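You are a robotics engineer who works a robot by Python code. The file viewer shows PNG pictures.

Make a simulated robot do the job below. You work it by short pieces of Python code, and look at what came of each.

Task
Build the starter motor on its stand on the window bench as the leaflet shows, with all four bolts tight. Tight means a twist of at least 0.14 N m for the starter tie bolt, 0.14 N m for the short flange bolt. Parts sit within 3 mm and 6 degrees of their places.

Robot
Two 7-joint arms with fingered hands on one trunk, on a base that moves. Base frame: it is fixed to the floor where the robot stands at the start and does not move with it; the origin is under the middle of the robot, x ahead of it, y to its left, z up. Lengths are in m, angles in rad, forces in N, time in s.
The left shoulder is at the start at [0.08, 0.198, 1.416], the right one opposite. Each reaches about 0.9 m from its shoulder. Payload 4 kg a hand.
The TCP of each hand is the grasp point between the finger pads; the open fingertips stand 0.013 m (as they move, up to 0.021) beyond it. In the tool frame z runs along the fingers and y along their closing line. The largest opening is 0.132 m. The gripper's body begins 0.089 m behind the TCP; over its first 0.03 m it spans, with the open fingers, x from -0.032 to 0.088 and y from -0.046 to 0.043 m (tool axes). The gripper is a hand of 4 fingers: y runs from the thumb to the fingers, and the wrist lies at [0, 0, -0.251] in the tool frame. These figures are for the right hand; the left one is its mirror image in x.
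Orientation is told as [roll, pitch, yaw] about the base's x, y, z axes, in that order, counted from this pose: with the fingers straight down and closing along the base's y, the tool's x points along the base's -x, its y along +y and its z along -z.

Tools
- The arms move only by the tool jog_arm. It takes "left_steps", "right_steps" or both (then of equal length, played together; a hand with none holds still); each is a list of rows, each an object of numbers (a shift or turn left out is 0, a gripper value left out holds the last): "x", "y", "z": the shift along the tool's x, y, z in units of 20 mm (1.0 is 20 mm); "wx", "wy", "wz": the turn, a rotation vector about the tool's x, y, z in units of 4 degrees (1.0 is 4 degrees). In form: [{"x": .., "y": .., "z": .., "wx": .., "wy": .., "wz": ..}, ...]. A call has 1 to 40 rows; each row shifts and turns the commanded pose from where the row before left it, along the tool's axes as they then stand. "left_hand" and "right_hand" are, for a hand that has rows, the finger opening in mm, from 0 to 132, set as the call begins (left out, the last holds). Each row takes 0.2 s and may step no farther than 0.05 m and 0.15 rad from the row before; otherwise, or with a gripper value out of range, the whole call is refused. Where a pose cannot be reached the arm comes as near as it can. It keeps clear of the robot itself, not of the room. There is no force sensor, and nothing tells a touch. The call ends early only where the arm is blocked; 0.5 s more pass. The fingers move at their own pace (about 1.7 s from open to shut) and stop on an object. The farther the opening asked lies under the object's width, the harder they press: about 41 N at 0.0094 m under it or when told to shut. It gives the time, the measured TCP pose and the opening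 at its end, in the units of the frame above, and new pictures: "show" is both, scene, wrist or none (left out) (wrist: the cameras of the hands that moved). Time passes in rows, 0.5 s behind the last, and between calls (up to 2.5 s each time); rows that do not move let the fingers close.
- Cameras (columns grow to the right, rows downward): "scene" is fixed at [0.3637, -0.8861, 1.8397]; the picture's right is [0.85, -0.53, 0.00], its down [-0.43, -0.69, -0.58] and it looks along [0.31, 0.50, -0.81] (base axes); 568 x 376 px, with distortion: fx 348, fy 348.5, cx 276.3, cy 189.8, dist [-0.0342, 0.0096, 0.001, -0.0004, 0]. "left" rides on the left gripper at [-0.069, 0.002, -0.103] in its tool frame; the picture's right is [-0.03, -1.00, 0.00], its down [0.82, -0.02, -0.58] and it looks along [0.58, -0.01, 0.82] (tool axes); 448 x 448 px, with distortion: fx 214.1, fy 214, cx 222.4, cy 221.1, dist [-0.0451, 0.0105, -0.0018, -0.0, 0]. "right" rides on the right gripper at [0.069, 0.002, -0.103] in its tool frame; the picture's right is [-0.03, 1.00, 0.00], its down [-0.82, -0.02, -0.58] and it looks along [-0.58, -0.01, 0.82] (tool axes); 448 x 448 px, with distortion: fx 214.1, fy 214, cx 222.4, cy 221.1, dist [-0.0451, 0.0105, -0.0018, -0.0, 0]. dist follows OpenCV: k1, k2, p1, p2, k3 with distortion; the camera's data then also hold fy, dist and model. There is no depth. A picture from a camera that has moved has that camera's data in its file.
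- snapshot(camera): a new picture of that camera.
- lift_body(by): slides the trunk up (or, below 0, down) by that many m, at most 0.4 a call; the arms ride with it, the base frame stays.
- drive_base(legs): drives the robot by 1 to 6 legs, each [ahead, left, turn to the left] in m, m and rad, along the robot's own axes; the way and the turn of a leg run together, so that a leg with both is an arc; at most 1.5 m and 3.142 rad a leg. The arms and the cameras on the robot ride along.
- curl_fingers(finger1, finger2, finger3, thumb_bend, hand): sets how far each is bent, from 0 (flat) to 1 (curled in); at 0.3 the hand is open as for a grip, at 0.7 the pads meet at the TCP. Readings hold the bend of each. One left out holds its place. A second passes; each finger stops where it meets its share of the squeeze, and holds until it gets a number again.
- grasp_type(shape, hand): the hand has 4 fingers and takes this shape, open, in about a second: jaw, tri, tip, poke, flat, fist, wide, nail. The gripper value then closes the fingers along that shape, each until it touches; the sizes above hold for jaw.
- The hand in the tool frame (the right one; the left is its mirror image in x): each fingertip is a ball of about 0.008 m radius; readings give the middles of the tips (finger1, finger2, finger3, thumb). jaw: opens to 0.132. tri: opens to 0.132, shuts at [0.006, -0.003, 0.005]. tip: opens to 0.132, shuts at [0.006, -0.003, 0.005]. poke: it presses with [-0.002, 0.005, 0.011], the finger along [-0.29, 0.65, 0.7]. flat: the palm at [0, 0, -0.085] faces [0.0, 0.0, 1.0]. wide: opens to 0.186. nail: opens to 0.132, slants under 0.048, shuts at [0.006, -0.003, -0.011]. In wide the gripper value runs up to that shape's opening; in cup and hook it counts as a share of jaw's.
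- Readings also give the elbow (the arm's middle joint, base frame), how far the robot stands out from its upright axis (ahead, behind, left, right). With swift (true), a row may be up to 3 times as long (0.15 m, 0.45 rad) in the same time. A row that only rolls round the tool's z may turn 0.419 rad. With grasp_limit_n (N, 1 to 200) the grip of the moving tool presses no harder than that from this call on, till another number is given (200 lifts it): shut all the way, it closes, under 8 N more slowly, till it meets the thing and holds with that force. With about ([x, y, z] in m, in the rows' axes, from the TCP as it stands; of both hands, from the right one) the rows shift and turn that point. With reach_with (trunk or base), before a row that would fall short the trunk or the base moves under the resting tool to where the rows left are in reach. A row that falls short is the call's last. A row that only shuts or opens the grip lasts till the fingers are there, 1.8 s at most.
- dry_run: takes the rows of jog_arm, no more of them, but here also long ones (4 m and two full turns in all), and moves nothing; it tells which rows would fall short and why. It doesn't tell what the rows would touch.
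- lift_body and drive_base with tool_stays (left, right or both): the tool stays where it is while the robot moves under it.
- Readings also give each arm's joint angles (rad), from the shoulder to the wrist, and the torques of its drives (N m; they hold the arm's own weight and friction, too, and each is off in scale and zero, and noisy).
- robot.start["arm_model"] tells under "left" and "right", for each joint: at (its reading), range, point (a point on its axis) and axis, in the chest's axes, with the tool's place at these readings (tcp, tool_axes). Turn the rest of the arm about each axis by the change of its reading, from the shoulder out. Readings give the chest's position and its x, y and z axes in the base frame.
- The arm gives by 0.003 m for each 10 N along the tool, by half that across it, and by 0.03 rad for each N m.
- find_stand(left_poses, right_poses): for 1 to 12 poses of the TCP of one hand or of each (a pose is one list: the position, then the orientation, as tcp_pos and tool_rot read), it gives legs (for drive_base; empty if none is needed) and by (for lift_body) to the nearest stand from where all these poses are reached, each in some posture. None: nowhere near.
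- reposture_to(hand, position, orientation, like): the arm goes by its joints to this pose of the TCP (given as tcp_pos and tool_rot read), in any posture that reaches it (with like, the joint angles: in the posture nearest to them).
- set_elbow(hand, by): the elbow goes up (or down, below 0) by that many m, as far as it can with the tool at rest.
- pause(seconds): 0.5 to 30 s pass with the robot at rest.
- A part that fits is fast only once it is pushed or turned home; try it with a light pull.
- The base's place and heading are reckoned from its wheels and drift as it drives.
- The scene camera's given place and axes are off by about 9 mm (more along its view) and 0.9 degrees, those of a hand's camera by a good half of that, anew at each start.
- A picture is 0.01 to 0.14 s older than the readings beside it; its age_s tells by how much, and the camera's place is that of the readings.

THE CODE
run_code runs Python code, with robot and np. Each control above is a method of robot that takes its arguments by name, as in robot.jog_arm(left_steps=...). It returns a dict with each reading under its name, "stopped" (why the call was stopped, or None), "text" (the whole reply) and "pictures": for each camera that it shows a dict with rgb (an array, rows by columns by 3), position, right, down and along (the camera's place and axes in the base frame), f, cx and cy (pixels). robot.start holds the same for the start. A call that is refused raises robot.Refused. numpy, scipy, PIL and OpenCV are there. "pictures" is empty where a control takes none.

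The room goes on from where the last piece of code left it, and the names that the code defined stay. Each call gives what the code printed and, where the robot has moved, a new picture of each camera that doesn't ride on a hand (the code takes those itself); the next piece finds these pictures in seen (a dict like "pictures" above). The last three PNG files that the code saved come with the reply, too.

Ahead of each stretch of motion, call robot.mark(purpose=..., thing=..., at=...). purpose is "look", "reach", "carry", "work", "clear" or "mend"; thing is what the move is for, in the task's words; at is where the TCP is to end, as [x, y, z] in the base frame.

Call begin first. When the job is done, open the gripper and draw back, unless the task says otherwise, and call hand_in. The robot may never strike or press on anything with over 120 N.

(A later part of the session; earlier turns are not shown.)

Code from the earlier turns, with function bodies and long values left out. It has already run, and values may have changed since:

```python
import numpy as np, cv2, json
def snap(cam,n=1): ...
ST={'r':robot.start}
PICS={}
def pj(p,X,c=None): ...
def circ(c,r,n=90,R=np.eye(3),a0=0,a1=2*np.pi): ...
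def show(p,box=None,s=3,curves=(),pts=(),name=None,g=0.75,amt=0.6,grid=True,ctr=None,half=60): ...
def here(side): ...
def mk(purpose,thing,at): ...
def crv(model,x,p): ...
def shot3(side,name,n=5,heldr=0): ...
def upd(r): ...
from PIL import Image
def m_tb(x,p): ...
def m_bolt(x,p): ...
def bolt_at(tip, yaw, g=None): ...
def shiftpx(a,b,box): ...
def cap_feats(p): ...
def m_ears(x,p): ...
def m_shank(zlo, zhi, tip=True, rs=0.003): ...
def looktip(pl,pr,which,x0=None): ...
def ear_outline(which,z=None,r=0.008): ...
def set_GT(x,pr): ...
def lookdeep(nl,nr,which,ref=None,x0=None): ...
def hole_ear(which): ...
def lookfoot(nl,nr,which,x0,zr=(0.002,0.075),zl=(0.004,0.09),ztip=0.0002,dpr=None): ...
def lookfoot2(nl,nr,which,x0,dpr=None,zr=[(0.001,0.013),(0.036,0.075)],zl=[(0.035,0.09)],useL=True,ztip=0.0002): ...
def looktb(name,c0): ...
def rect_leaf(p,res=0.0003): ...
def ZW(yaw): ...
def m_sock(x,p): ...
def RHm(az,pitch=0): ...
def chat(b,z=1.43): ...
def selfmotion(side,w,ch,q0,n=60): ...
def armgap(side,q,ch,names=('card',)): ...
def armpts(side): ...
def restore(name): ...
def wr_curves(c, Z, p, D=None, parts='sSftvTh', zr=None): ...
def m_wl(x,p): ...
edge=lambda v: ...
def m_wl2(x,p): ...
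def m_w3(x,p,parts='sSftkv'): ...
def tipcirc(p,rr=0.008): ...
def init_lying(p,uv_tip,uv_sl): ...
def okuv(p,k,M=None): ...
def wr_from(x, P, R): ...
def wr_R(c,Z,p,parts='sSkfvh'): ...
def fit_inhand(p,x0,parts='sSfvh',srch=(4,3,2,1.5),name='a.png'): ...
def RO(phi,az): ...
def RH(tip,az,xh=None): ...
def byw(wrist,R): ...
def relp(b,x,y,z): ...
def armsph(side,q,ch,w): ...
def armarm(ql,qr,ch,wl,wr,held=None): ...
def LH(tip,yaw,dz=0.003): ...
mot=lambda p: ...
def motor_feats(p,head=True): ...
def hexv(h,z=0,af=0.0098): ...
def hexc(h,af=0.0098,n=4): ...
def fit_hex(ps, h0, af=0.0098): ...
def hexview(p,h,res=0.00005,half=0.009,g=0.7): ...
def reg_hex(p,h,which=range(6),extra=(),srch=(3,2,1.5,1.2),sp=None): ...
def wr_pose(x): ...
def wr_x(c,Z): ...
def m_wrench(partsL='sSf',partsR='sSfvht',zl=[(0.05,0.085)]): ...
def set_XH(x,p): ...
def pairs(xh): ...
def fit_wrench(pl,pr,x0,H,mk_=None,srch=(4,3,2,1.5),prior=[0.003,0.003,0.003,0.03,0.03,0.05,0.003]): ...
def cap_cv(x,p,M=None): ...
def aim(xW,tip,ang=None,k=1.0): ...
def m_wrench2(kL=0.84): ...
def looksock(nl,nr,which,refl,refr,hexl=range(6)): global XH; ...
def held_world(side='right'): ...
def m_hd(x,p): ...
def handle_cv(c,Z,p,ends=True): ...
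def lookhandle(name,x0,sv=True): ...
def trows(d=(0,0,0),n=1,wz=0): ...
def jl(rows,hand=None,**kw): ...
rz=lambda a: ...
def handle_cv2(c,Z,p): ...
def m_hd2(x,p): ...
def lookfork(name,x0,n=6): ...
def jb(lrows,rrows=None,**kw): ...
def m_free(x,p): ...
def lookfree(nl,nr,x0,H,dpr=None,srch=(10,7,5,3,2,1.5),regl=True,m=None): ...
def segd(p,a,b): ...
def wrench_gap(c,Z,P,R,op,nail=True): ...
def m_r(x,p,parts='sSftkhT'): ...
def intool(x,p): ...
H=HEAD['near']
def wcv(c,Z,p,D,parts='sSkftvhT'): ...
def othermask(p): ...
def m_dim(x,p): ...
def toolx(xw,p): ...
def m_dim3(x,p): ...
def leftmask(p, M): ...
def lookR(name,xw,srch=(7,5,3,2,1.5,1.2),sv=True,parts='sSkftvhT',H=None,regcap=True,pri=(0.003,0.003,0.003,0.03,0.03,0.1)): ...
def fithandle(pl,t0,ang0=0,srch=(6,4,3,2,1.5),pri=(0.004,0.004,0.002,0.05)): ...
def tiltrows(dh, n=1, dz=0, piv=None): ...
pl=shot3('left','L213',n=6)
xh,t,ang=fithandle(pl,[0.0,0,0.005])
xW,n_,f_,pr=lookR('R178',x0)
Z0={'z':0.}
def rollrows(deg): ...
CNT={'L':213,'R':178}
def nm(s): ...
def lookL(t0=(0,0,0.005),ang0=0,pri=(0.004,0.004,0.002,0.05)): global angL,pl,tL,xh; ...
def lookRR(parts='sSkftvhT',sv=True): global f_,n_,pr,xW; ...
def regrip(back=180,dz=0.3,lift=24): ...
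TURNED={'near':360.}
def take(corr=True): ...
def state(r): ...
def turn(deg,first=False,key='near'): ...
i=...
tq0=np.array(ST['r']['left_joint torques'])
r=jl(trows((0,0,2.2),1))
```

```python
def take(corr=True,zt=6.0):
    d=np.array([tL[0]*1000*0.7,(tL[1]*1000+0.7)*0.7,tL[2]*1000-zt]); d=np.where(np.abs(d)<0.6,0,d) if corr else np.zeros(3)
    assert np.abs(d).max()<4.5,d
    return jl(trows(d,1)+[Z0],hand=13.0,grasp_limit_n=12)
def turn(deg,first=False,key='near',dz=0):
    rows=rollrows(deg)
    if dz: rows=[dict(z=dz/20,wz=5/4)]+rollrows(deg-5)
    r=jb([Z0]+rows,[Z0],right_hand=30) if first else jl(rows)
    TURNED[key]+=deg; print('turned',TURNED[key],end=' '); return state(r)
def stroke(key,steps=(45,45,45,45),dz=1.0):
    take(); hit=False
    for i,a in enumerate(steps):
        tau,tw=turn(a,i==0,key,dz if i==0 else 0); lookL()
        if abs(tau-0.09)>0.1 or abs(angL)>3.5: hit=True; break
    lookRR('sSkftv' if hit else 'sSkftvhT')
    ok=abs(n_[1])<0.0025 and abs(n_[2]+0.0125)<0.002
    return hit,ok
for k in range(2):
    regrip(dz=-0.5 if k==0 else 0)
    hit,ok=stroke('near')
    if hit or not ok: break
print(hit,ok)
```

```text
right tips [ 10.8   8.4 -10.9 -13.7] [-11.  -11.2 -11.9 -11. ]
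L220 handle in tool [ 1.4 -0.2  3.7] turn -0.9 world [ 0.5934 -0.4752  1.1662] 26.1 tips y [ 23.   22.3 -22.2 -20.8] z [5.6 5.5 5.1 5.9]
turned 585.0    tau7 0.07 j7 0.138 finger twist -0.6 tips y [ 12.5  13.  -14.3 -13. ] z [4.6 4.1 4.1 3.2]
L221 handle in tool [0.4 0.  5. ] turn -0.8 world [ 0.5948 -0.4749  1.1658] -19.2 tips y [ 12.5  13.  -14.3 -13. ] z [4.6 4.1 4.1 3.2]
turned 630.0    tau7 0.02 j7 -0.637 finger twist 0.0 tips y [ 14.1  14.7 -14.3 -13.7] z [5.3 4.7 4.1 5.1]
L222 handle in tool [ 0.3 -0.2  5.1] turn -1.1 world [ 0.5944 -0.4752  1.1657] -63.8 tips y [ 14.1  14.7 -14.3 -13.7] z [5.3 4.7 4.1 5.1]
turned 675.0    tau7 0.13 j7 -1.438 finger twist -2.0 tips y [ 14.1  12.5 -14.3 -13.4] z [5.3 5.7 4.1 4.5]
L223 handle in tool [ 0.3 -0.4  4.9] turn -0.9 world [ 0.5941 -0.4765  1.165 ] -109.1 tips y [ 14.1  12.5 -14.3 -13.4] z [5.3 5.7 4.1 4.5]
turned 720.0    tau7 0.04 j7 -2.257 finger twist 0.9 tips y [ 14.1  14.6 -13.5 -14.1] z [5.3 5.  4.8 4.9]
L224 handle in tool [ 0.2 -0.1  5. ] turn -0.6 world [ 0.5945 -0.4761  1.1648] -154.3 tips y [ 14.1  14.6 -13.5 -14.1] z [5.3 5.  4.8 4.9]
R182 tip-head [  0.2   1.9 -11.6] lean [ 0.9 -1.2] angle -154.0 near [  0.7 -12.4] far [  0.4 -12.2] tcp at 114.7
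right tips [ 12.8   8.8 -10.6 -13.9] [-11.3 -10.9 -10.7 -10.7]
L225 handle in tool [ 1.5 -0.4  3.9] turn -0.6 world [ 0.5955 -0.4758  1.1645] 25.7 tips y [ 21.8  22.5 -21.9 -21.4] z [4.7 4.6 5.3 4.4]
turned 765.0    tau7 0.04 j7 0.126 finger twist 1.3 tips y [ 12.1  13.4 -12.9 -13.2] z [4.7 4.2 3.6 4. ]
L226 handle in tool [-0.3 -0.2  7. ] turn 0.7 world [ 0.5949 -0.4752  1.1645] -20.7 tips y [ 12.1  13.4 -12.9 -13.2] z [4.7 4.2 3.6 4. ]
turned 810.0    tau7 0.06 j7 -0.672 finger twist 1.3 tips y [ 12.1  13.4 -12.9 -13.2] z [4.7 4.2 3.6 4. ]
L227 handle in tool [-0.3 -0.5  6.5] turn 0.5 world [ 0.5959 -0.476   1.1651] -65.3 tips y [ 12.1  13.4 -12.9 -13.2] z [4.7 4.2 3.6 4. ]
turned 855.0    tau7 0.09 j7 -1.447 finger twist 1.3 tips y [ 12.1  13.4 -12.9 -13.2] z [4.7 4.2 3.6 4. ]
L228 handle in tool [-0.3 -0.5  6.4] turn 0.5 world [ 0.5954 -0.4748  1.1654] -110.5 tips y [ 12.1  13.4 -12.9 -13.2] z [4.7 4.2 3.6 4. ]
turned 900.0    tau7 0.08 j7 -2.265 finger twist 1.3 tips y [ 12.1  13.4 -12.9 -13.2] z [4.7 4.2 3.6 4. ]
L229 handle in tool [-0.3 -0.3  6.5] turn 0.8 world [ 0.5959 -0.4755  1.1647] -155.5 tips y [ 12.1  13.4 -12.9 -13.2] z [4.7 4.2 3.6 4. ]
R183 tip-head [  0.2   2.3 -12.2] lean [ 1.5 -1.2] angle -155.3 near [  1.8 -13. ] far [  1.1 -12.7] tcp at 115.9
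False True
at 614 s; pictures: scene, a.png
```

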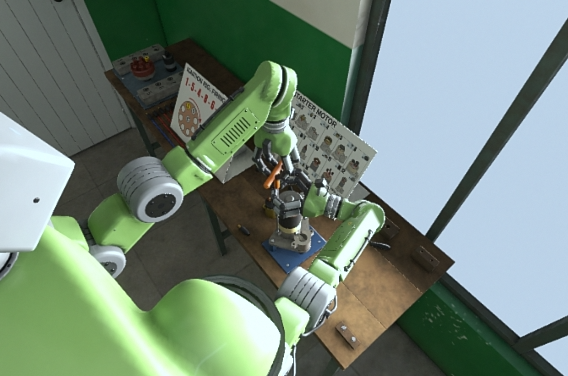

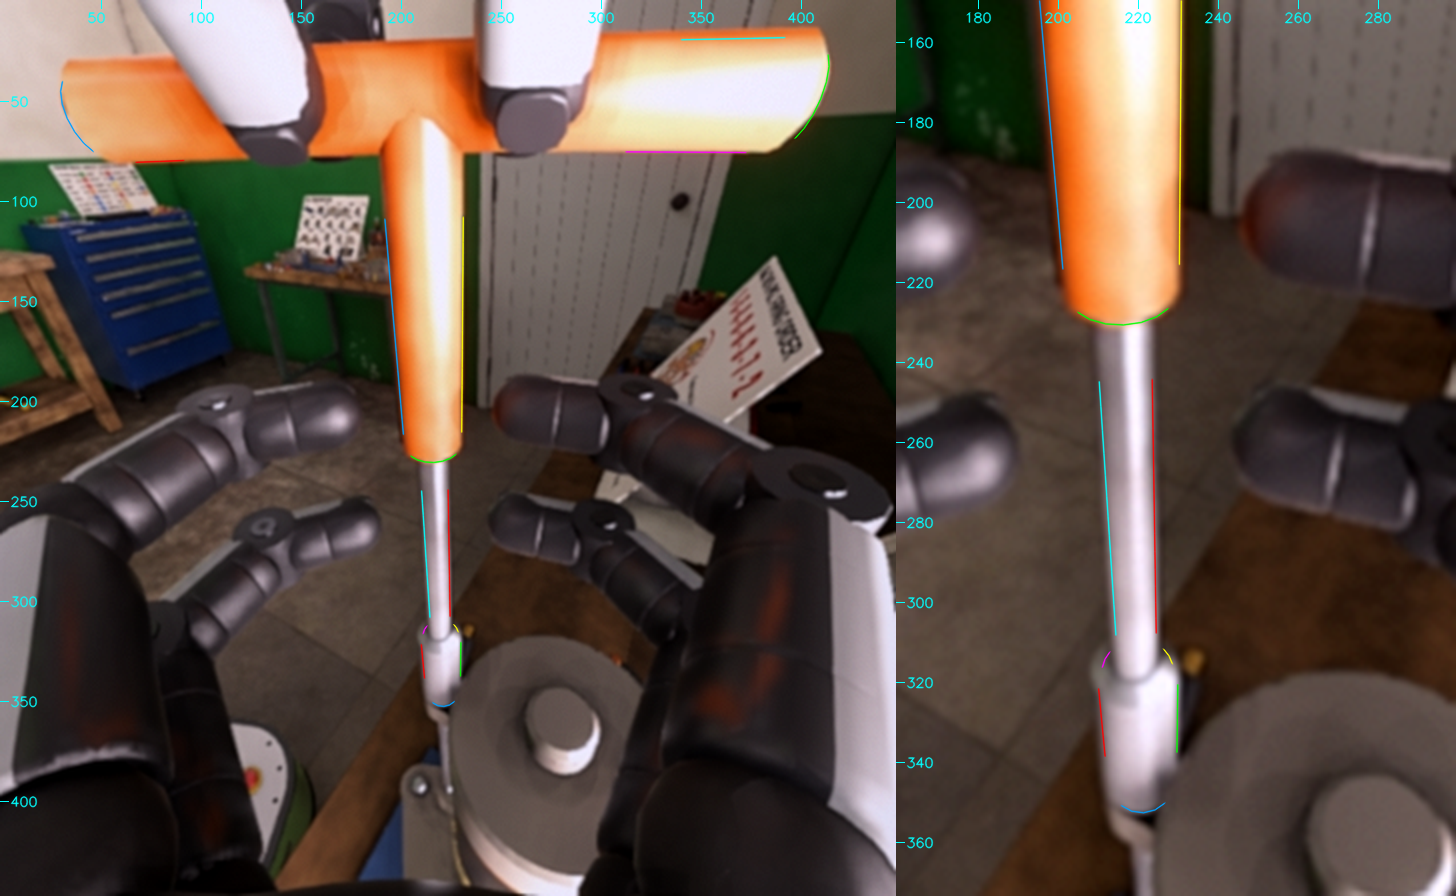

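```python
AX={'near':np.array([0.5937,-0.4752])}
def regrip(back=180,dz=-1.0,lift=24,key='near'):
    r=upd(robot.jog_arm(right_steps=[Z0],right_hand=0,grasp_limit_n=10)); tp=np.array(r['right_fingertips']); print('right tips',(tp[:,1]*1000).round(1),(tp[:,2]*1000).round(1))
    assert tp[0,1]-tp[3,1]>0.021 and tp[1,1]-tp[2,1]>0.016,'right missed'
    P,R=here('left'); e=np.r_[AX[key]-P[:2],0]*1000; e=e*0.7 if np.linalg.norm(e)>1.3 else e*0; d=R.T@e
    r=jl(trows((d[0],d[1],-lift),2)+rollrows(-back)+trows((0,0,lift+dz),2),hand=28); lookL(); return r
def take(zt=5.3):
    d=np.array([tL[0]*1000-0.7,tL[1]*1000+0.5,tL[2]*1000-zt]); d=np.where(np.abs(d)<[2.5,2.0,1.4],0,d*0.7)
    assert np.abs(d).max()<4.5,d
    return jl((trows(d,1) if d.any() else [])+[Z0],hand=13.0,grasp_limit_n=12)
for k in range(2):
    regrip(dz=0 if k==0 else -0.8)
    hit,ok=stroke('near',dz=0.8)
    if hit or not ok: break
print(hit,ok)
```

```text
right tips [ 12.6   9.   -9.3 -11.6] [-11.9 -12.3 -12.  -11.7]
L230 handle in tool [ 0.5 -0.1  6.9] turn 1.2 world [ 0.5943 -0.4753  1.1652] 24.0 tips y [ 22.2  22.5 -22.4 -20.7] z [5.2 4.8 5.3 5.2]
turned 945.0    tau7 0.12 j7 0.117 finger twist 1.1 tips y [ 13.2  14.2 -12.6 -13. ] z [5.8 5.3 3.5 4.7]
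L231 handle in tool [1.5 0.3 5.7] turn 1.1 world [ 0.595  -0.4763  1.1642] -21.2 tips y [ 13.2  14.2 -12.6 -13. ] z [5.8 5.3 3.5 4.7]
turned 990.0    tau7 0.12 j7 -0.688 finger twist 2.1 tips y [ 13.6  15.  -12.8 -14.1] z [5.2 4.4 3.9 5. ]
L232 handle in tool [2.6 0.  6.1] turn 0.9 world [ 0.5952 -0.478   1.1639] -65.7 tips y [ 13.6  15.  -12.8 -14.1] z [5.2 4.4 3.9 5. ]
turned 1035.0    tau7 0.08 j7 -1.386 finger twist 2.3 tips y [ 13.1  14.7 -12.8 -14.1] z [4.8 4.9 3.9 5. ]
L233 handle in tool [ 1.  -0.1  4.9] turn 1.5 world [ 0.5948 -0.4755  1.165 ] -111.3 tips y [ 13.1  14.7 -12.8 -14.1] z [4.8 4.9 3.9 5. ]
turned 1080.0    tau7 0.1 j7 -2.166 finger twist 1.3 tips y [ 13.1  14.5 -12.6 -12.8] z [4.8 3.9 4.3 4.7]
L234 handle in tool [2.7 0.1 6.1] turn 1.3 world [ 0.5918 -0.4765  1.1638] -156.1 tips y [ 13.1  14.5 -12.6 -12.8] z [4.8 3.9 4.3 4.7]
R184 tip-head [  0.2   2.2 -12.6] lean [ 0.5 -1.5] angle -156.0 near [ -0.6 -12.4] far [ -0.7 -12.2] tcp at 116.1
right tips [ 10.2   8.5 -12.5 -15. ] [-11.9 -11.2  -9.7 -11.2]
L235 handle in tool [-1.1 -1.2  5.2] turn 1.0 world [ 0.5933 -0.4753  1.1649] 24.3 tips y [ 21.9  22.  -22.9 -22.1] z [5.3 4.7 4.6 4.9]
turned 1125.0    tau7 0.07 j7 0.094 finger twist 1.8 tips y [ 12.   13.1 -12.7 -13.8] z [3.2 4.8 4.9 4.1]
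L236 handle in tool [-0.9 -0.5  5. ] turn 0.6 world [ 0.5934 -0.4737  1.1646] -20.6 tips y [ 12.   13.1 -12.7 -13.8] z [3.2 4.8 4.9 4.1]
turned 1170.0    tau7 0.15 j7 -0.672 finger twist 1.8 tips y [ 12.   13.1 -12.7 -13.8] z [3.2 4.8 4.9 4.1]
L237 handle in tool [-0.9 -0.6  4.5] turn 0.4 world [ 0.5941 -0.4743  1.1647] -65.2 tips y [ 12.   13.1 -12.7 -13.8] z [3.2 4.8 4.9 4.1]
turned 1215.0    tau7 0.09 j7 -1.368 finger twist 1.2 tips y [ 12.   13.1 -12.7 -13.1] z [3.2 4.8 4.9 4.4]
L238 handle in tool [-0.9 -0.7  4.6] turn 0.3 world [ 0.5947 -0.4757  1.1645] -110.1 tips y [ 12.   13.1 -12.7 -13.1] z [3.2 4.8 4.9 4.4]
turned 1260.0    tau7 0.05 j7 -2.159 finger twist 1.2 tips y [ 12.   13.1 -12.7 -13.1] z [3.2 4.8 4.9 4.4]
L239 handle in tool [-1.  -0.5  4.8] turn 0.7 world [ 0.5951 -0.4761  1.1649] -155.6 tips y [ 12.   13.1 -12.7 -13.1] z [3.2 4.8 4.9 4.4]
R185 tip-head [  0.4   2.  -12.4] lean [ 1.3 -1.2] angle -155.3 near [  1.5 -12.9] far [  0.9 -12.6] tcp at 116.2
False True
at 637 s; pictures: scene, a.png
```

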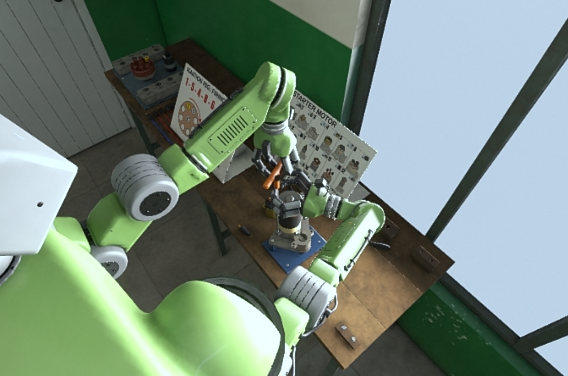

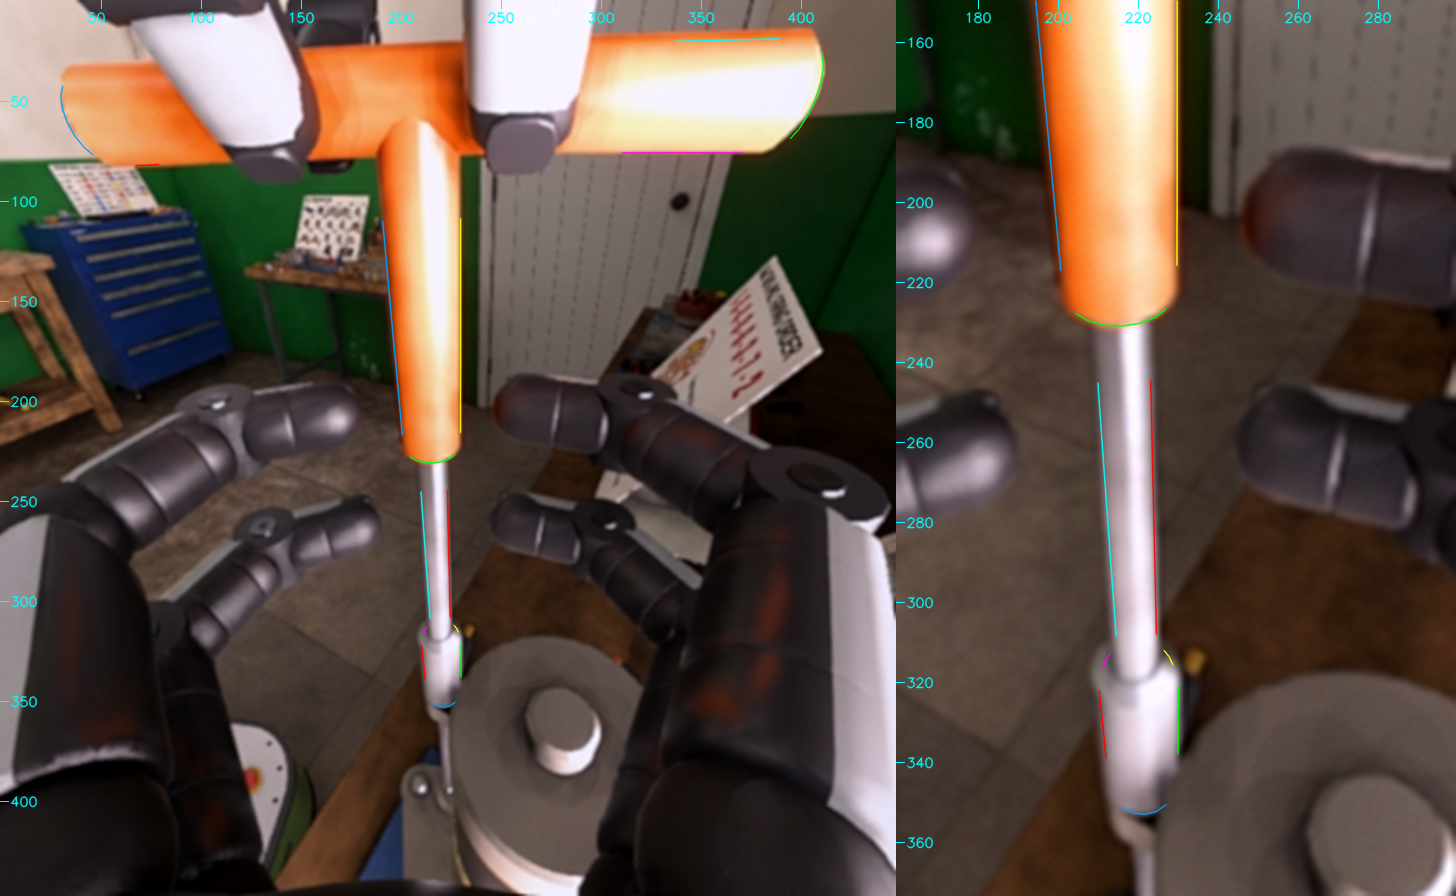

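```python
pz=shot3('right','R185z',n=20); pz['dp']=pr['dp'].copy()
Image.fromarray(np.hstack([show(p,box=(205,335,235,370),s=12,g=0.7) for p in [PICS['R175'],PICS['R181'],PICS['R183'],PICS['R184'],pz]])).save('b.png')
ear=circ([H[0],H[1],0.9746],0.0075,24)
show(pz,box=(195,295,255,385),s=12,g=0.7,curves=[ear,circ([H[0],H[1],0.9746],0.0055,24)],name='a.png')
sc=snap('scene',12); sc['side']='scene'; sc['name']='S'
print(pj(sc,H[:3]))
Image.fromarray(show(sc,ctr=H[:3]+[0,0,0.005],half=25,s=16,g=0.7)).save('c.png')
```

```text
a.png R185z box (195, 295, 255, 385) s 12
[[276.2188 209.9024]]
at 637 s; pictures: b.png, a.png, c.png
```

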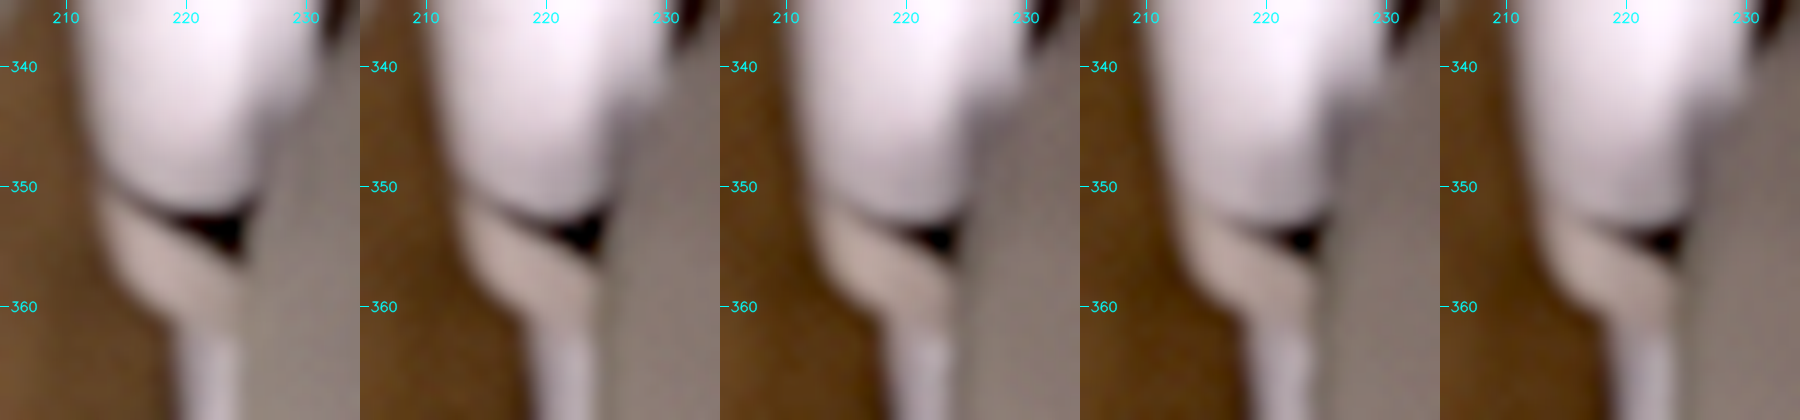

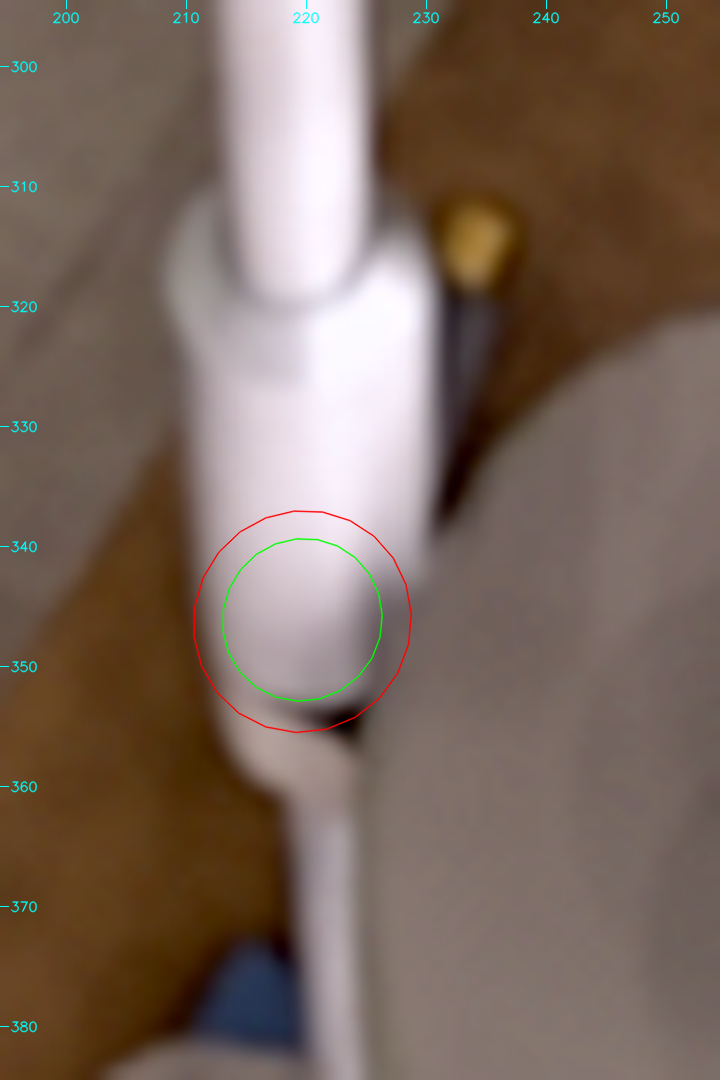

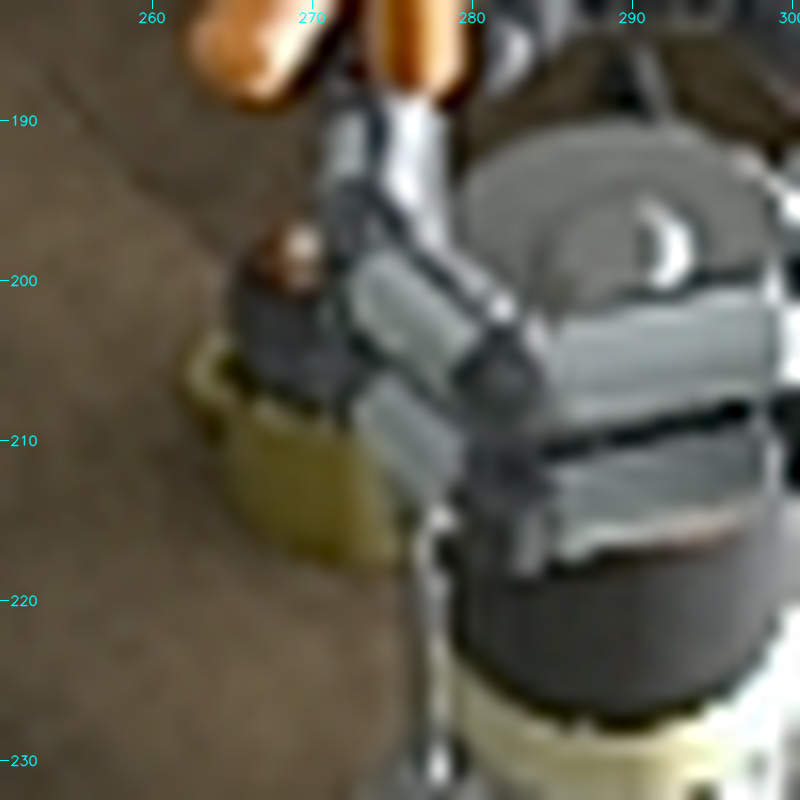

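```python
tq0=np.array(ST['r']['left_joint torques']); print(tq0)
r=jl(trows((0,0,1.8),1)); print(np.array(r['left_joint torques'])-tq0, here('left')[0]); lookL(); lookRR()
```

```text
[-0.23 20.76 13.82  4.91 -0.11 -0.06  0.05]
[ 0.22 -3.18 -2.02 -0.78  0.18 -0.26  0.04] [ 0.5955 -0.4759  1.1684]
L240 handle in tool [-1.  -0.5  4.2] turn 0.6 world [ 0.5966 -0.4759  1.1641] -155.4 tips y [ 12.   13.1 -12.7 -13.1] z [3.2 4.8 4.9 4.4]
R186 tip-head [  0.3   1.9 -12.9] lean [ 1.6 -1.2] angle -155.1 near [  2.  -13.3] far [  1.3 -12.9] tcp at 116.7
at 638 s; pictures: scene, a.png
```

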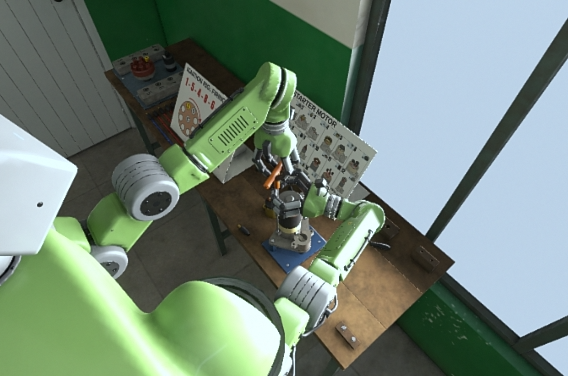

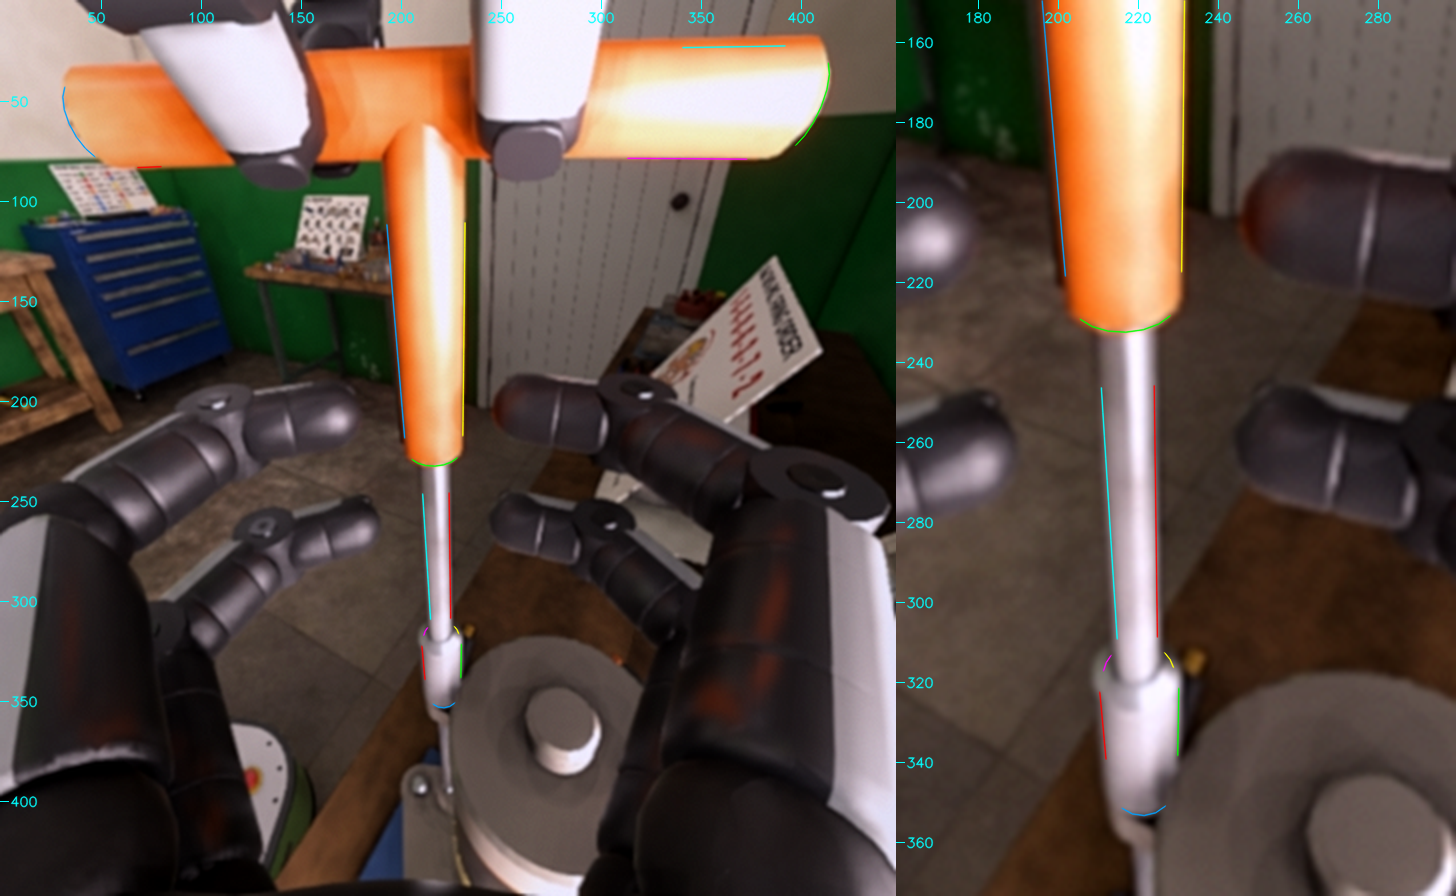

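```python
for k in range(2):
    regrip(dz=-1.5 if k==0 else -0.8)
    hit,ok=stroke('near',dz=0.8)
    if hit or not ok: break
print(hit,ok)
show(pl,s=2,curves=crv(m_hd,xh,pl),name='b.png')
```

```text
right tips [ 12.5   9.   -9.7 -11.2] [-10.7 -10.5 -11.  -12.1]
L241 handle in tool [1.  3.4 5.2] turn -0.4 world [ 0.5956 -0.4773  1.1638] 25.8 tips y [ 22.2  21.6 -22.2 -21.7] z [4.5 4.8 5.2 5.8]
turned 1305.0    tau7 0.03 j7 0.113 finger twist -1.2 tips y [ 13.6  12.8 -13.6 -12.9] z [4.3 4.2 3.7 4. ]
L242 handle in tool [ 1.5 -0.   4.4] turn 0.1 world [ 0.5956 -0.478   1.164 ] -20.1 tips y [ 13.6  12.8 -13.6 -12.9] z [4.3 4.2 3.7 4. ]
turned 1350.0    tau7 0.1 j7 -0.583 finger twist -1.2 tips y [ 13.6  12.8 -13.6 -12.9] z [4.3 4.2 3.7 4. ]
L243 handle in tool [ 1.2 -0.2  4.7] turn -0.3 world [ 0.5949 -0.4781  1.1642] -64.6 tips y [ 13.6  12.8 -13.6 -12.9] z [4.3 4.2 3.7 4. ]
turned 1395.0    tau7 0.06 j7 -1.374 finger twist -1.2 tips y [ 13.6  12.8 -13.6 -12.9] z [4.3 4.2 3.7 4. ]
L244 handle in tool [ 1.  -0.2  4.3] turn -0.3 world [ 0.5945 -0.4788  1.1634] -109.5 tips y [ 13.6  12.8 -13.6 -12.9] z [4.3 4.2 3.7 4. ]
turned 1440.0    tau7 0.06 j7 -2.159 finger twist -1.2 tips y [ 13.6  12.8 -13.6 -12.9] z [4.3 4.2 3.7 4. ]
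L245 handle in tool [ 0.6 -0.1  4.3] turn -0.1 world [ 0.5942 -0.4788  1.1644] -154.5 tips y [ 13.6  12.8 -13.6 -12.9] z [4.3 4.2 3.7 4. ]
R187 tip-head [  2.5  -0.6 -12.8] lean [-0.2 -1.3] angle -155.8 near [ -2.1 -13.3] far [ -1.8 -13.4] tcp at 116.9
right tips [  8.9   6.9 -12.4 -15.8] [-11.7 -12.3 -10.4 -10.3]
L246 handle in tool [0.6 2.2 9. ] turn 0.6 world [ 0.5951 -0.4757  1.1624] 24.5 tips y [ 22.   21.  -21.1 -21.6] z [5.2 4.9 5.3 4.2]
turned 1485.0    tau7 0.07 j7 0.127 finger twist -0.7 tips y [ 12.8  11.7 -13.5 -13.7] z [3.5 3.7 4.1 3.2]
L247 handle in tool [1.2 0.  5.2] turn -1.0 world [ 0.5953 -0.4764  1.1622] -19.0 tips y [ 12.8  11.7 -13.5 -13.7] z [3.5 3.7 4.1 3.2]
turned 1530.0    tau7 0.09 j7 -0.576 finger twist -2.1 tips y [ 12.8  11.7 -13.5 -12. ] z [3.5 3.7 4.1 2.6]
L248 handle in tool [ 1.2 -0.2  4.6] turn -1.3 world [ 0.594  -0.4779  1.162 ] -63.7 tips y [ 12.8  11.7 -13.5 -12. ] z [3.5 3.7 4.1 2.6]
turned 1575.0    tau7 -0.01 j7 -1.363 finger twist -2.1 tips y [ 12.8  11.7 -13.5 -12. ] z [3.5 3.7 4.1 2.6]
L249 handle in tool [ 1.1 -0.5  5. ] turn -1.5 world [ 0.594  -0.4776  1.1619] -108.3 tips y [ 12.8  11.7 -13.5 -12. ] z [3.5 3.7 4.1 2.6]
turned 1620.0    tau7 0.03 j7 -2.145 finger twist -3.7 tips y [ 14.7  11.6 -13.5 -12. ] z [3.8 3.5 4.1 2.6]
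L250 handle in tool [ 1.2 -0.   4.9] turn -2.9 world [ 0.5934 -0.4776  1.1625] -151.8 tips y [ 14.7  11.6 -13.5 -12. ] z [3.8 3.5 4.1 2.6]
R188 tip-head [  1.3   1.8 -12.2] lean [ 1.6 -1.3] angle -152.8 near [  1.8 -13.8] far [  1.1 -13.4] tcp at 116.6
False True
b.png L250 box (0, 0, 448, 448) s 2
at 661 s; pictures: scene, a.png, b.png
```

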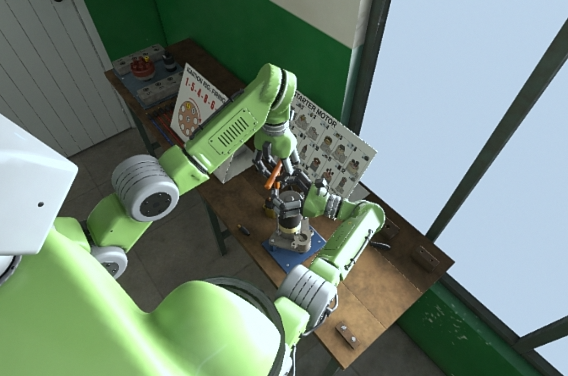

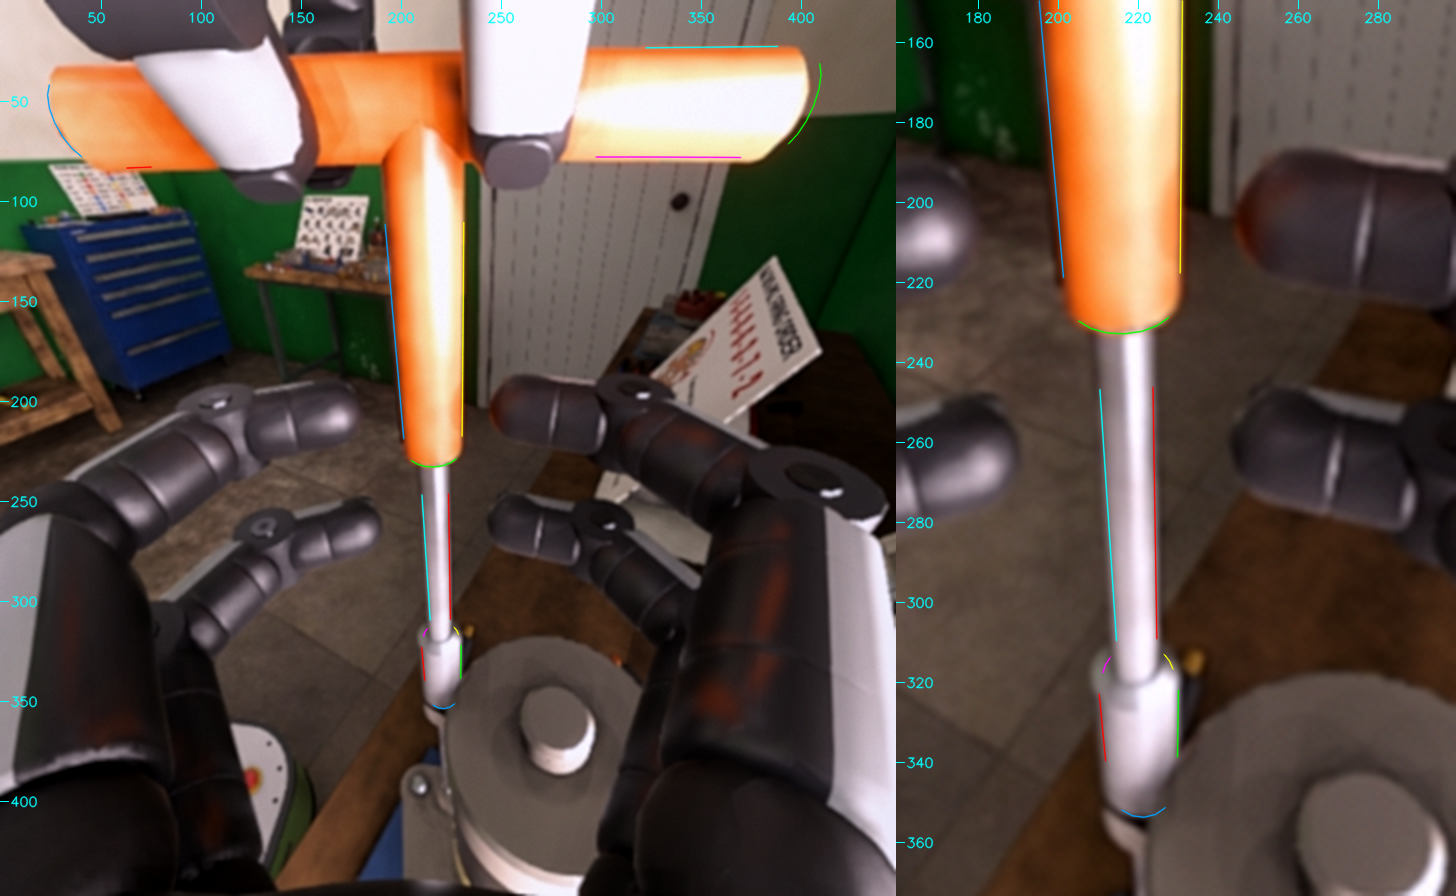

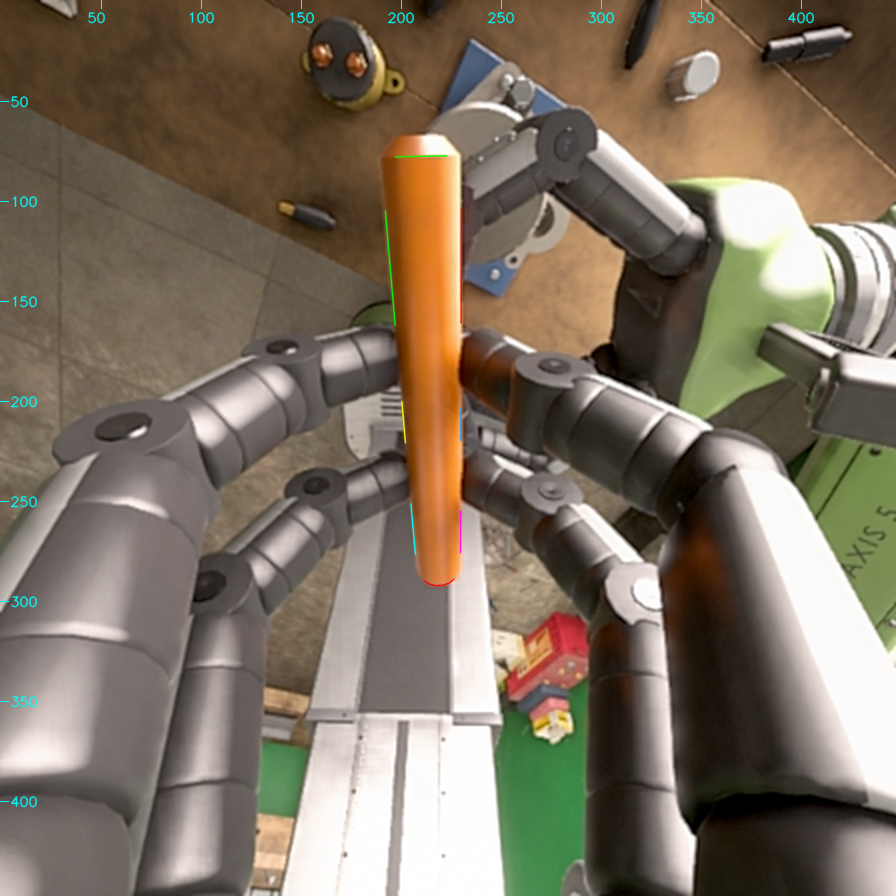

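```python
for k in ['R178','R181','R183','R184','R185','R186','R187','R188']: print(k,(PICS[k]['dp'][:3]*1000).round(1),PICS[k]['P'])
Image.fromarray(np.hstack([show(PICS[k],box=(190,295,340,448),s=4,g=0.8) for k in ['R186','R187','R188']])).save('a.png')
sc2=snap('scene',12); sc2['side']='scene'; sc2['name']='S'
Image.fromarray(np.hstack([show(s_,box=(255,180,325,260),s=11,g=0.7) for s_ in (sc,sc2)])).save('c.png')
def flick(a,b,box,s):
    A=show(a,box=box,s=s,g=0.8).mean(2); B=show(b,box=box,s=s,g=0.8).mean(2); return np.dstack([A,B,B]).astype(np.uint8)
Image.fromarray(np.hstack([flick(PICS['R186'],PICS['R188'],(180,280,350,448),5),flick(sc,sc2,(250,180,326,264),10)])).save('b.png')
```

```text
R178 [-2.9  4.1 -0.2] [ 0.6339 -0.393   1.0898]
R181 [-2.7  4.5 -0.1] [ 0.6337 -0.3944  1.09  ]
R183 [-2.7  4.2 -0.1] [ 0.6339 -0.3937  1.0902]
R184 [-3.2  4.2 -0. ] [ 0.6348 -0.3935  1.0898]
R185 [-2.2  4.1 -0.1] [ 0.6328 -0.3938  1.0902]
R186 [-2.2  4.2 -0.1] [ 0.6328 -0.3939  1.0902]
R187 [-1.5  2.9  0.3] [ 0.6342 -0.3926  1.0904]
R188 [-1.9  4.5  0.5] [ 0.6337 -0.394   1.0901]
at 661 s; pictures: a.png, c.png, b.png
```

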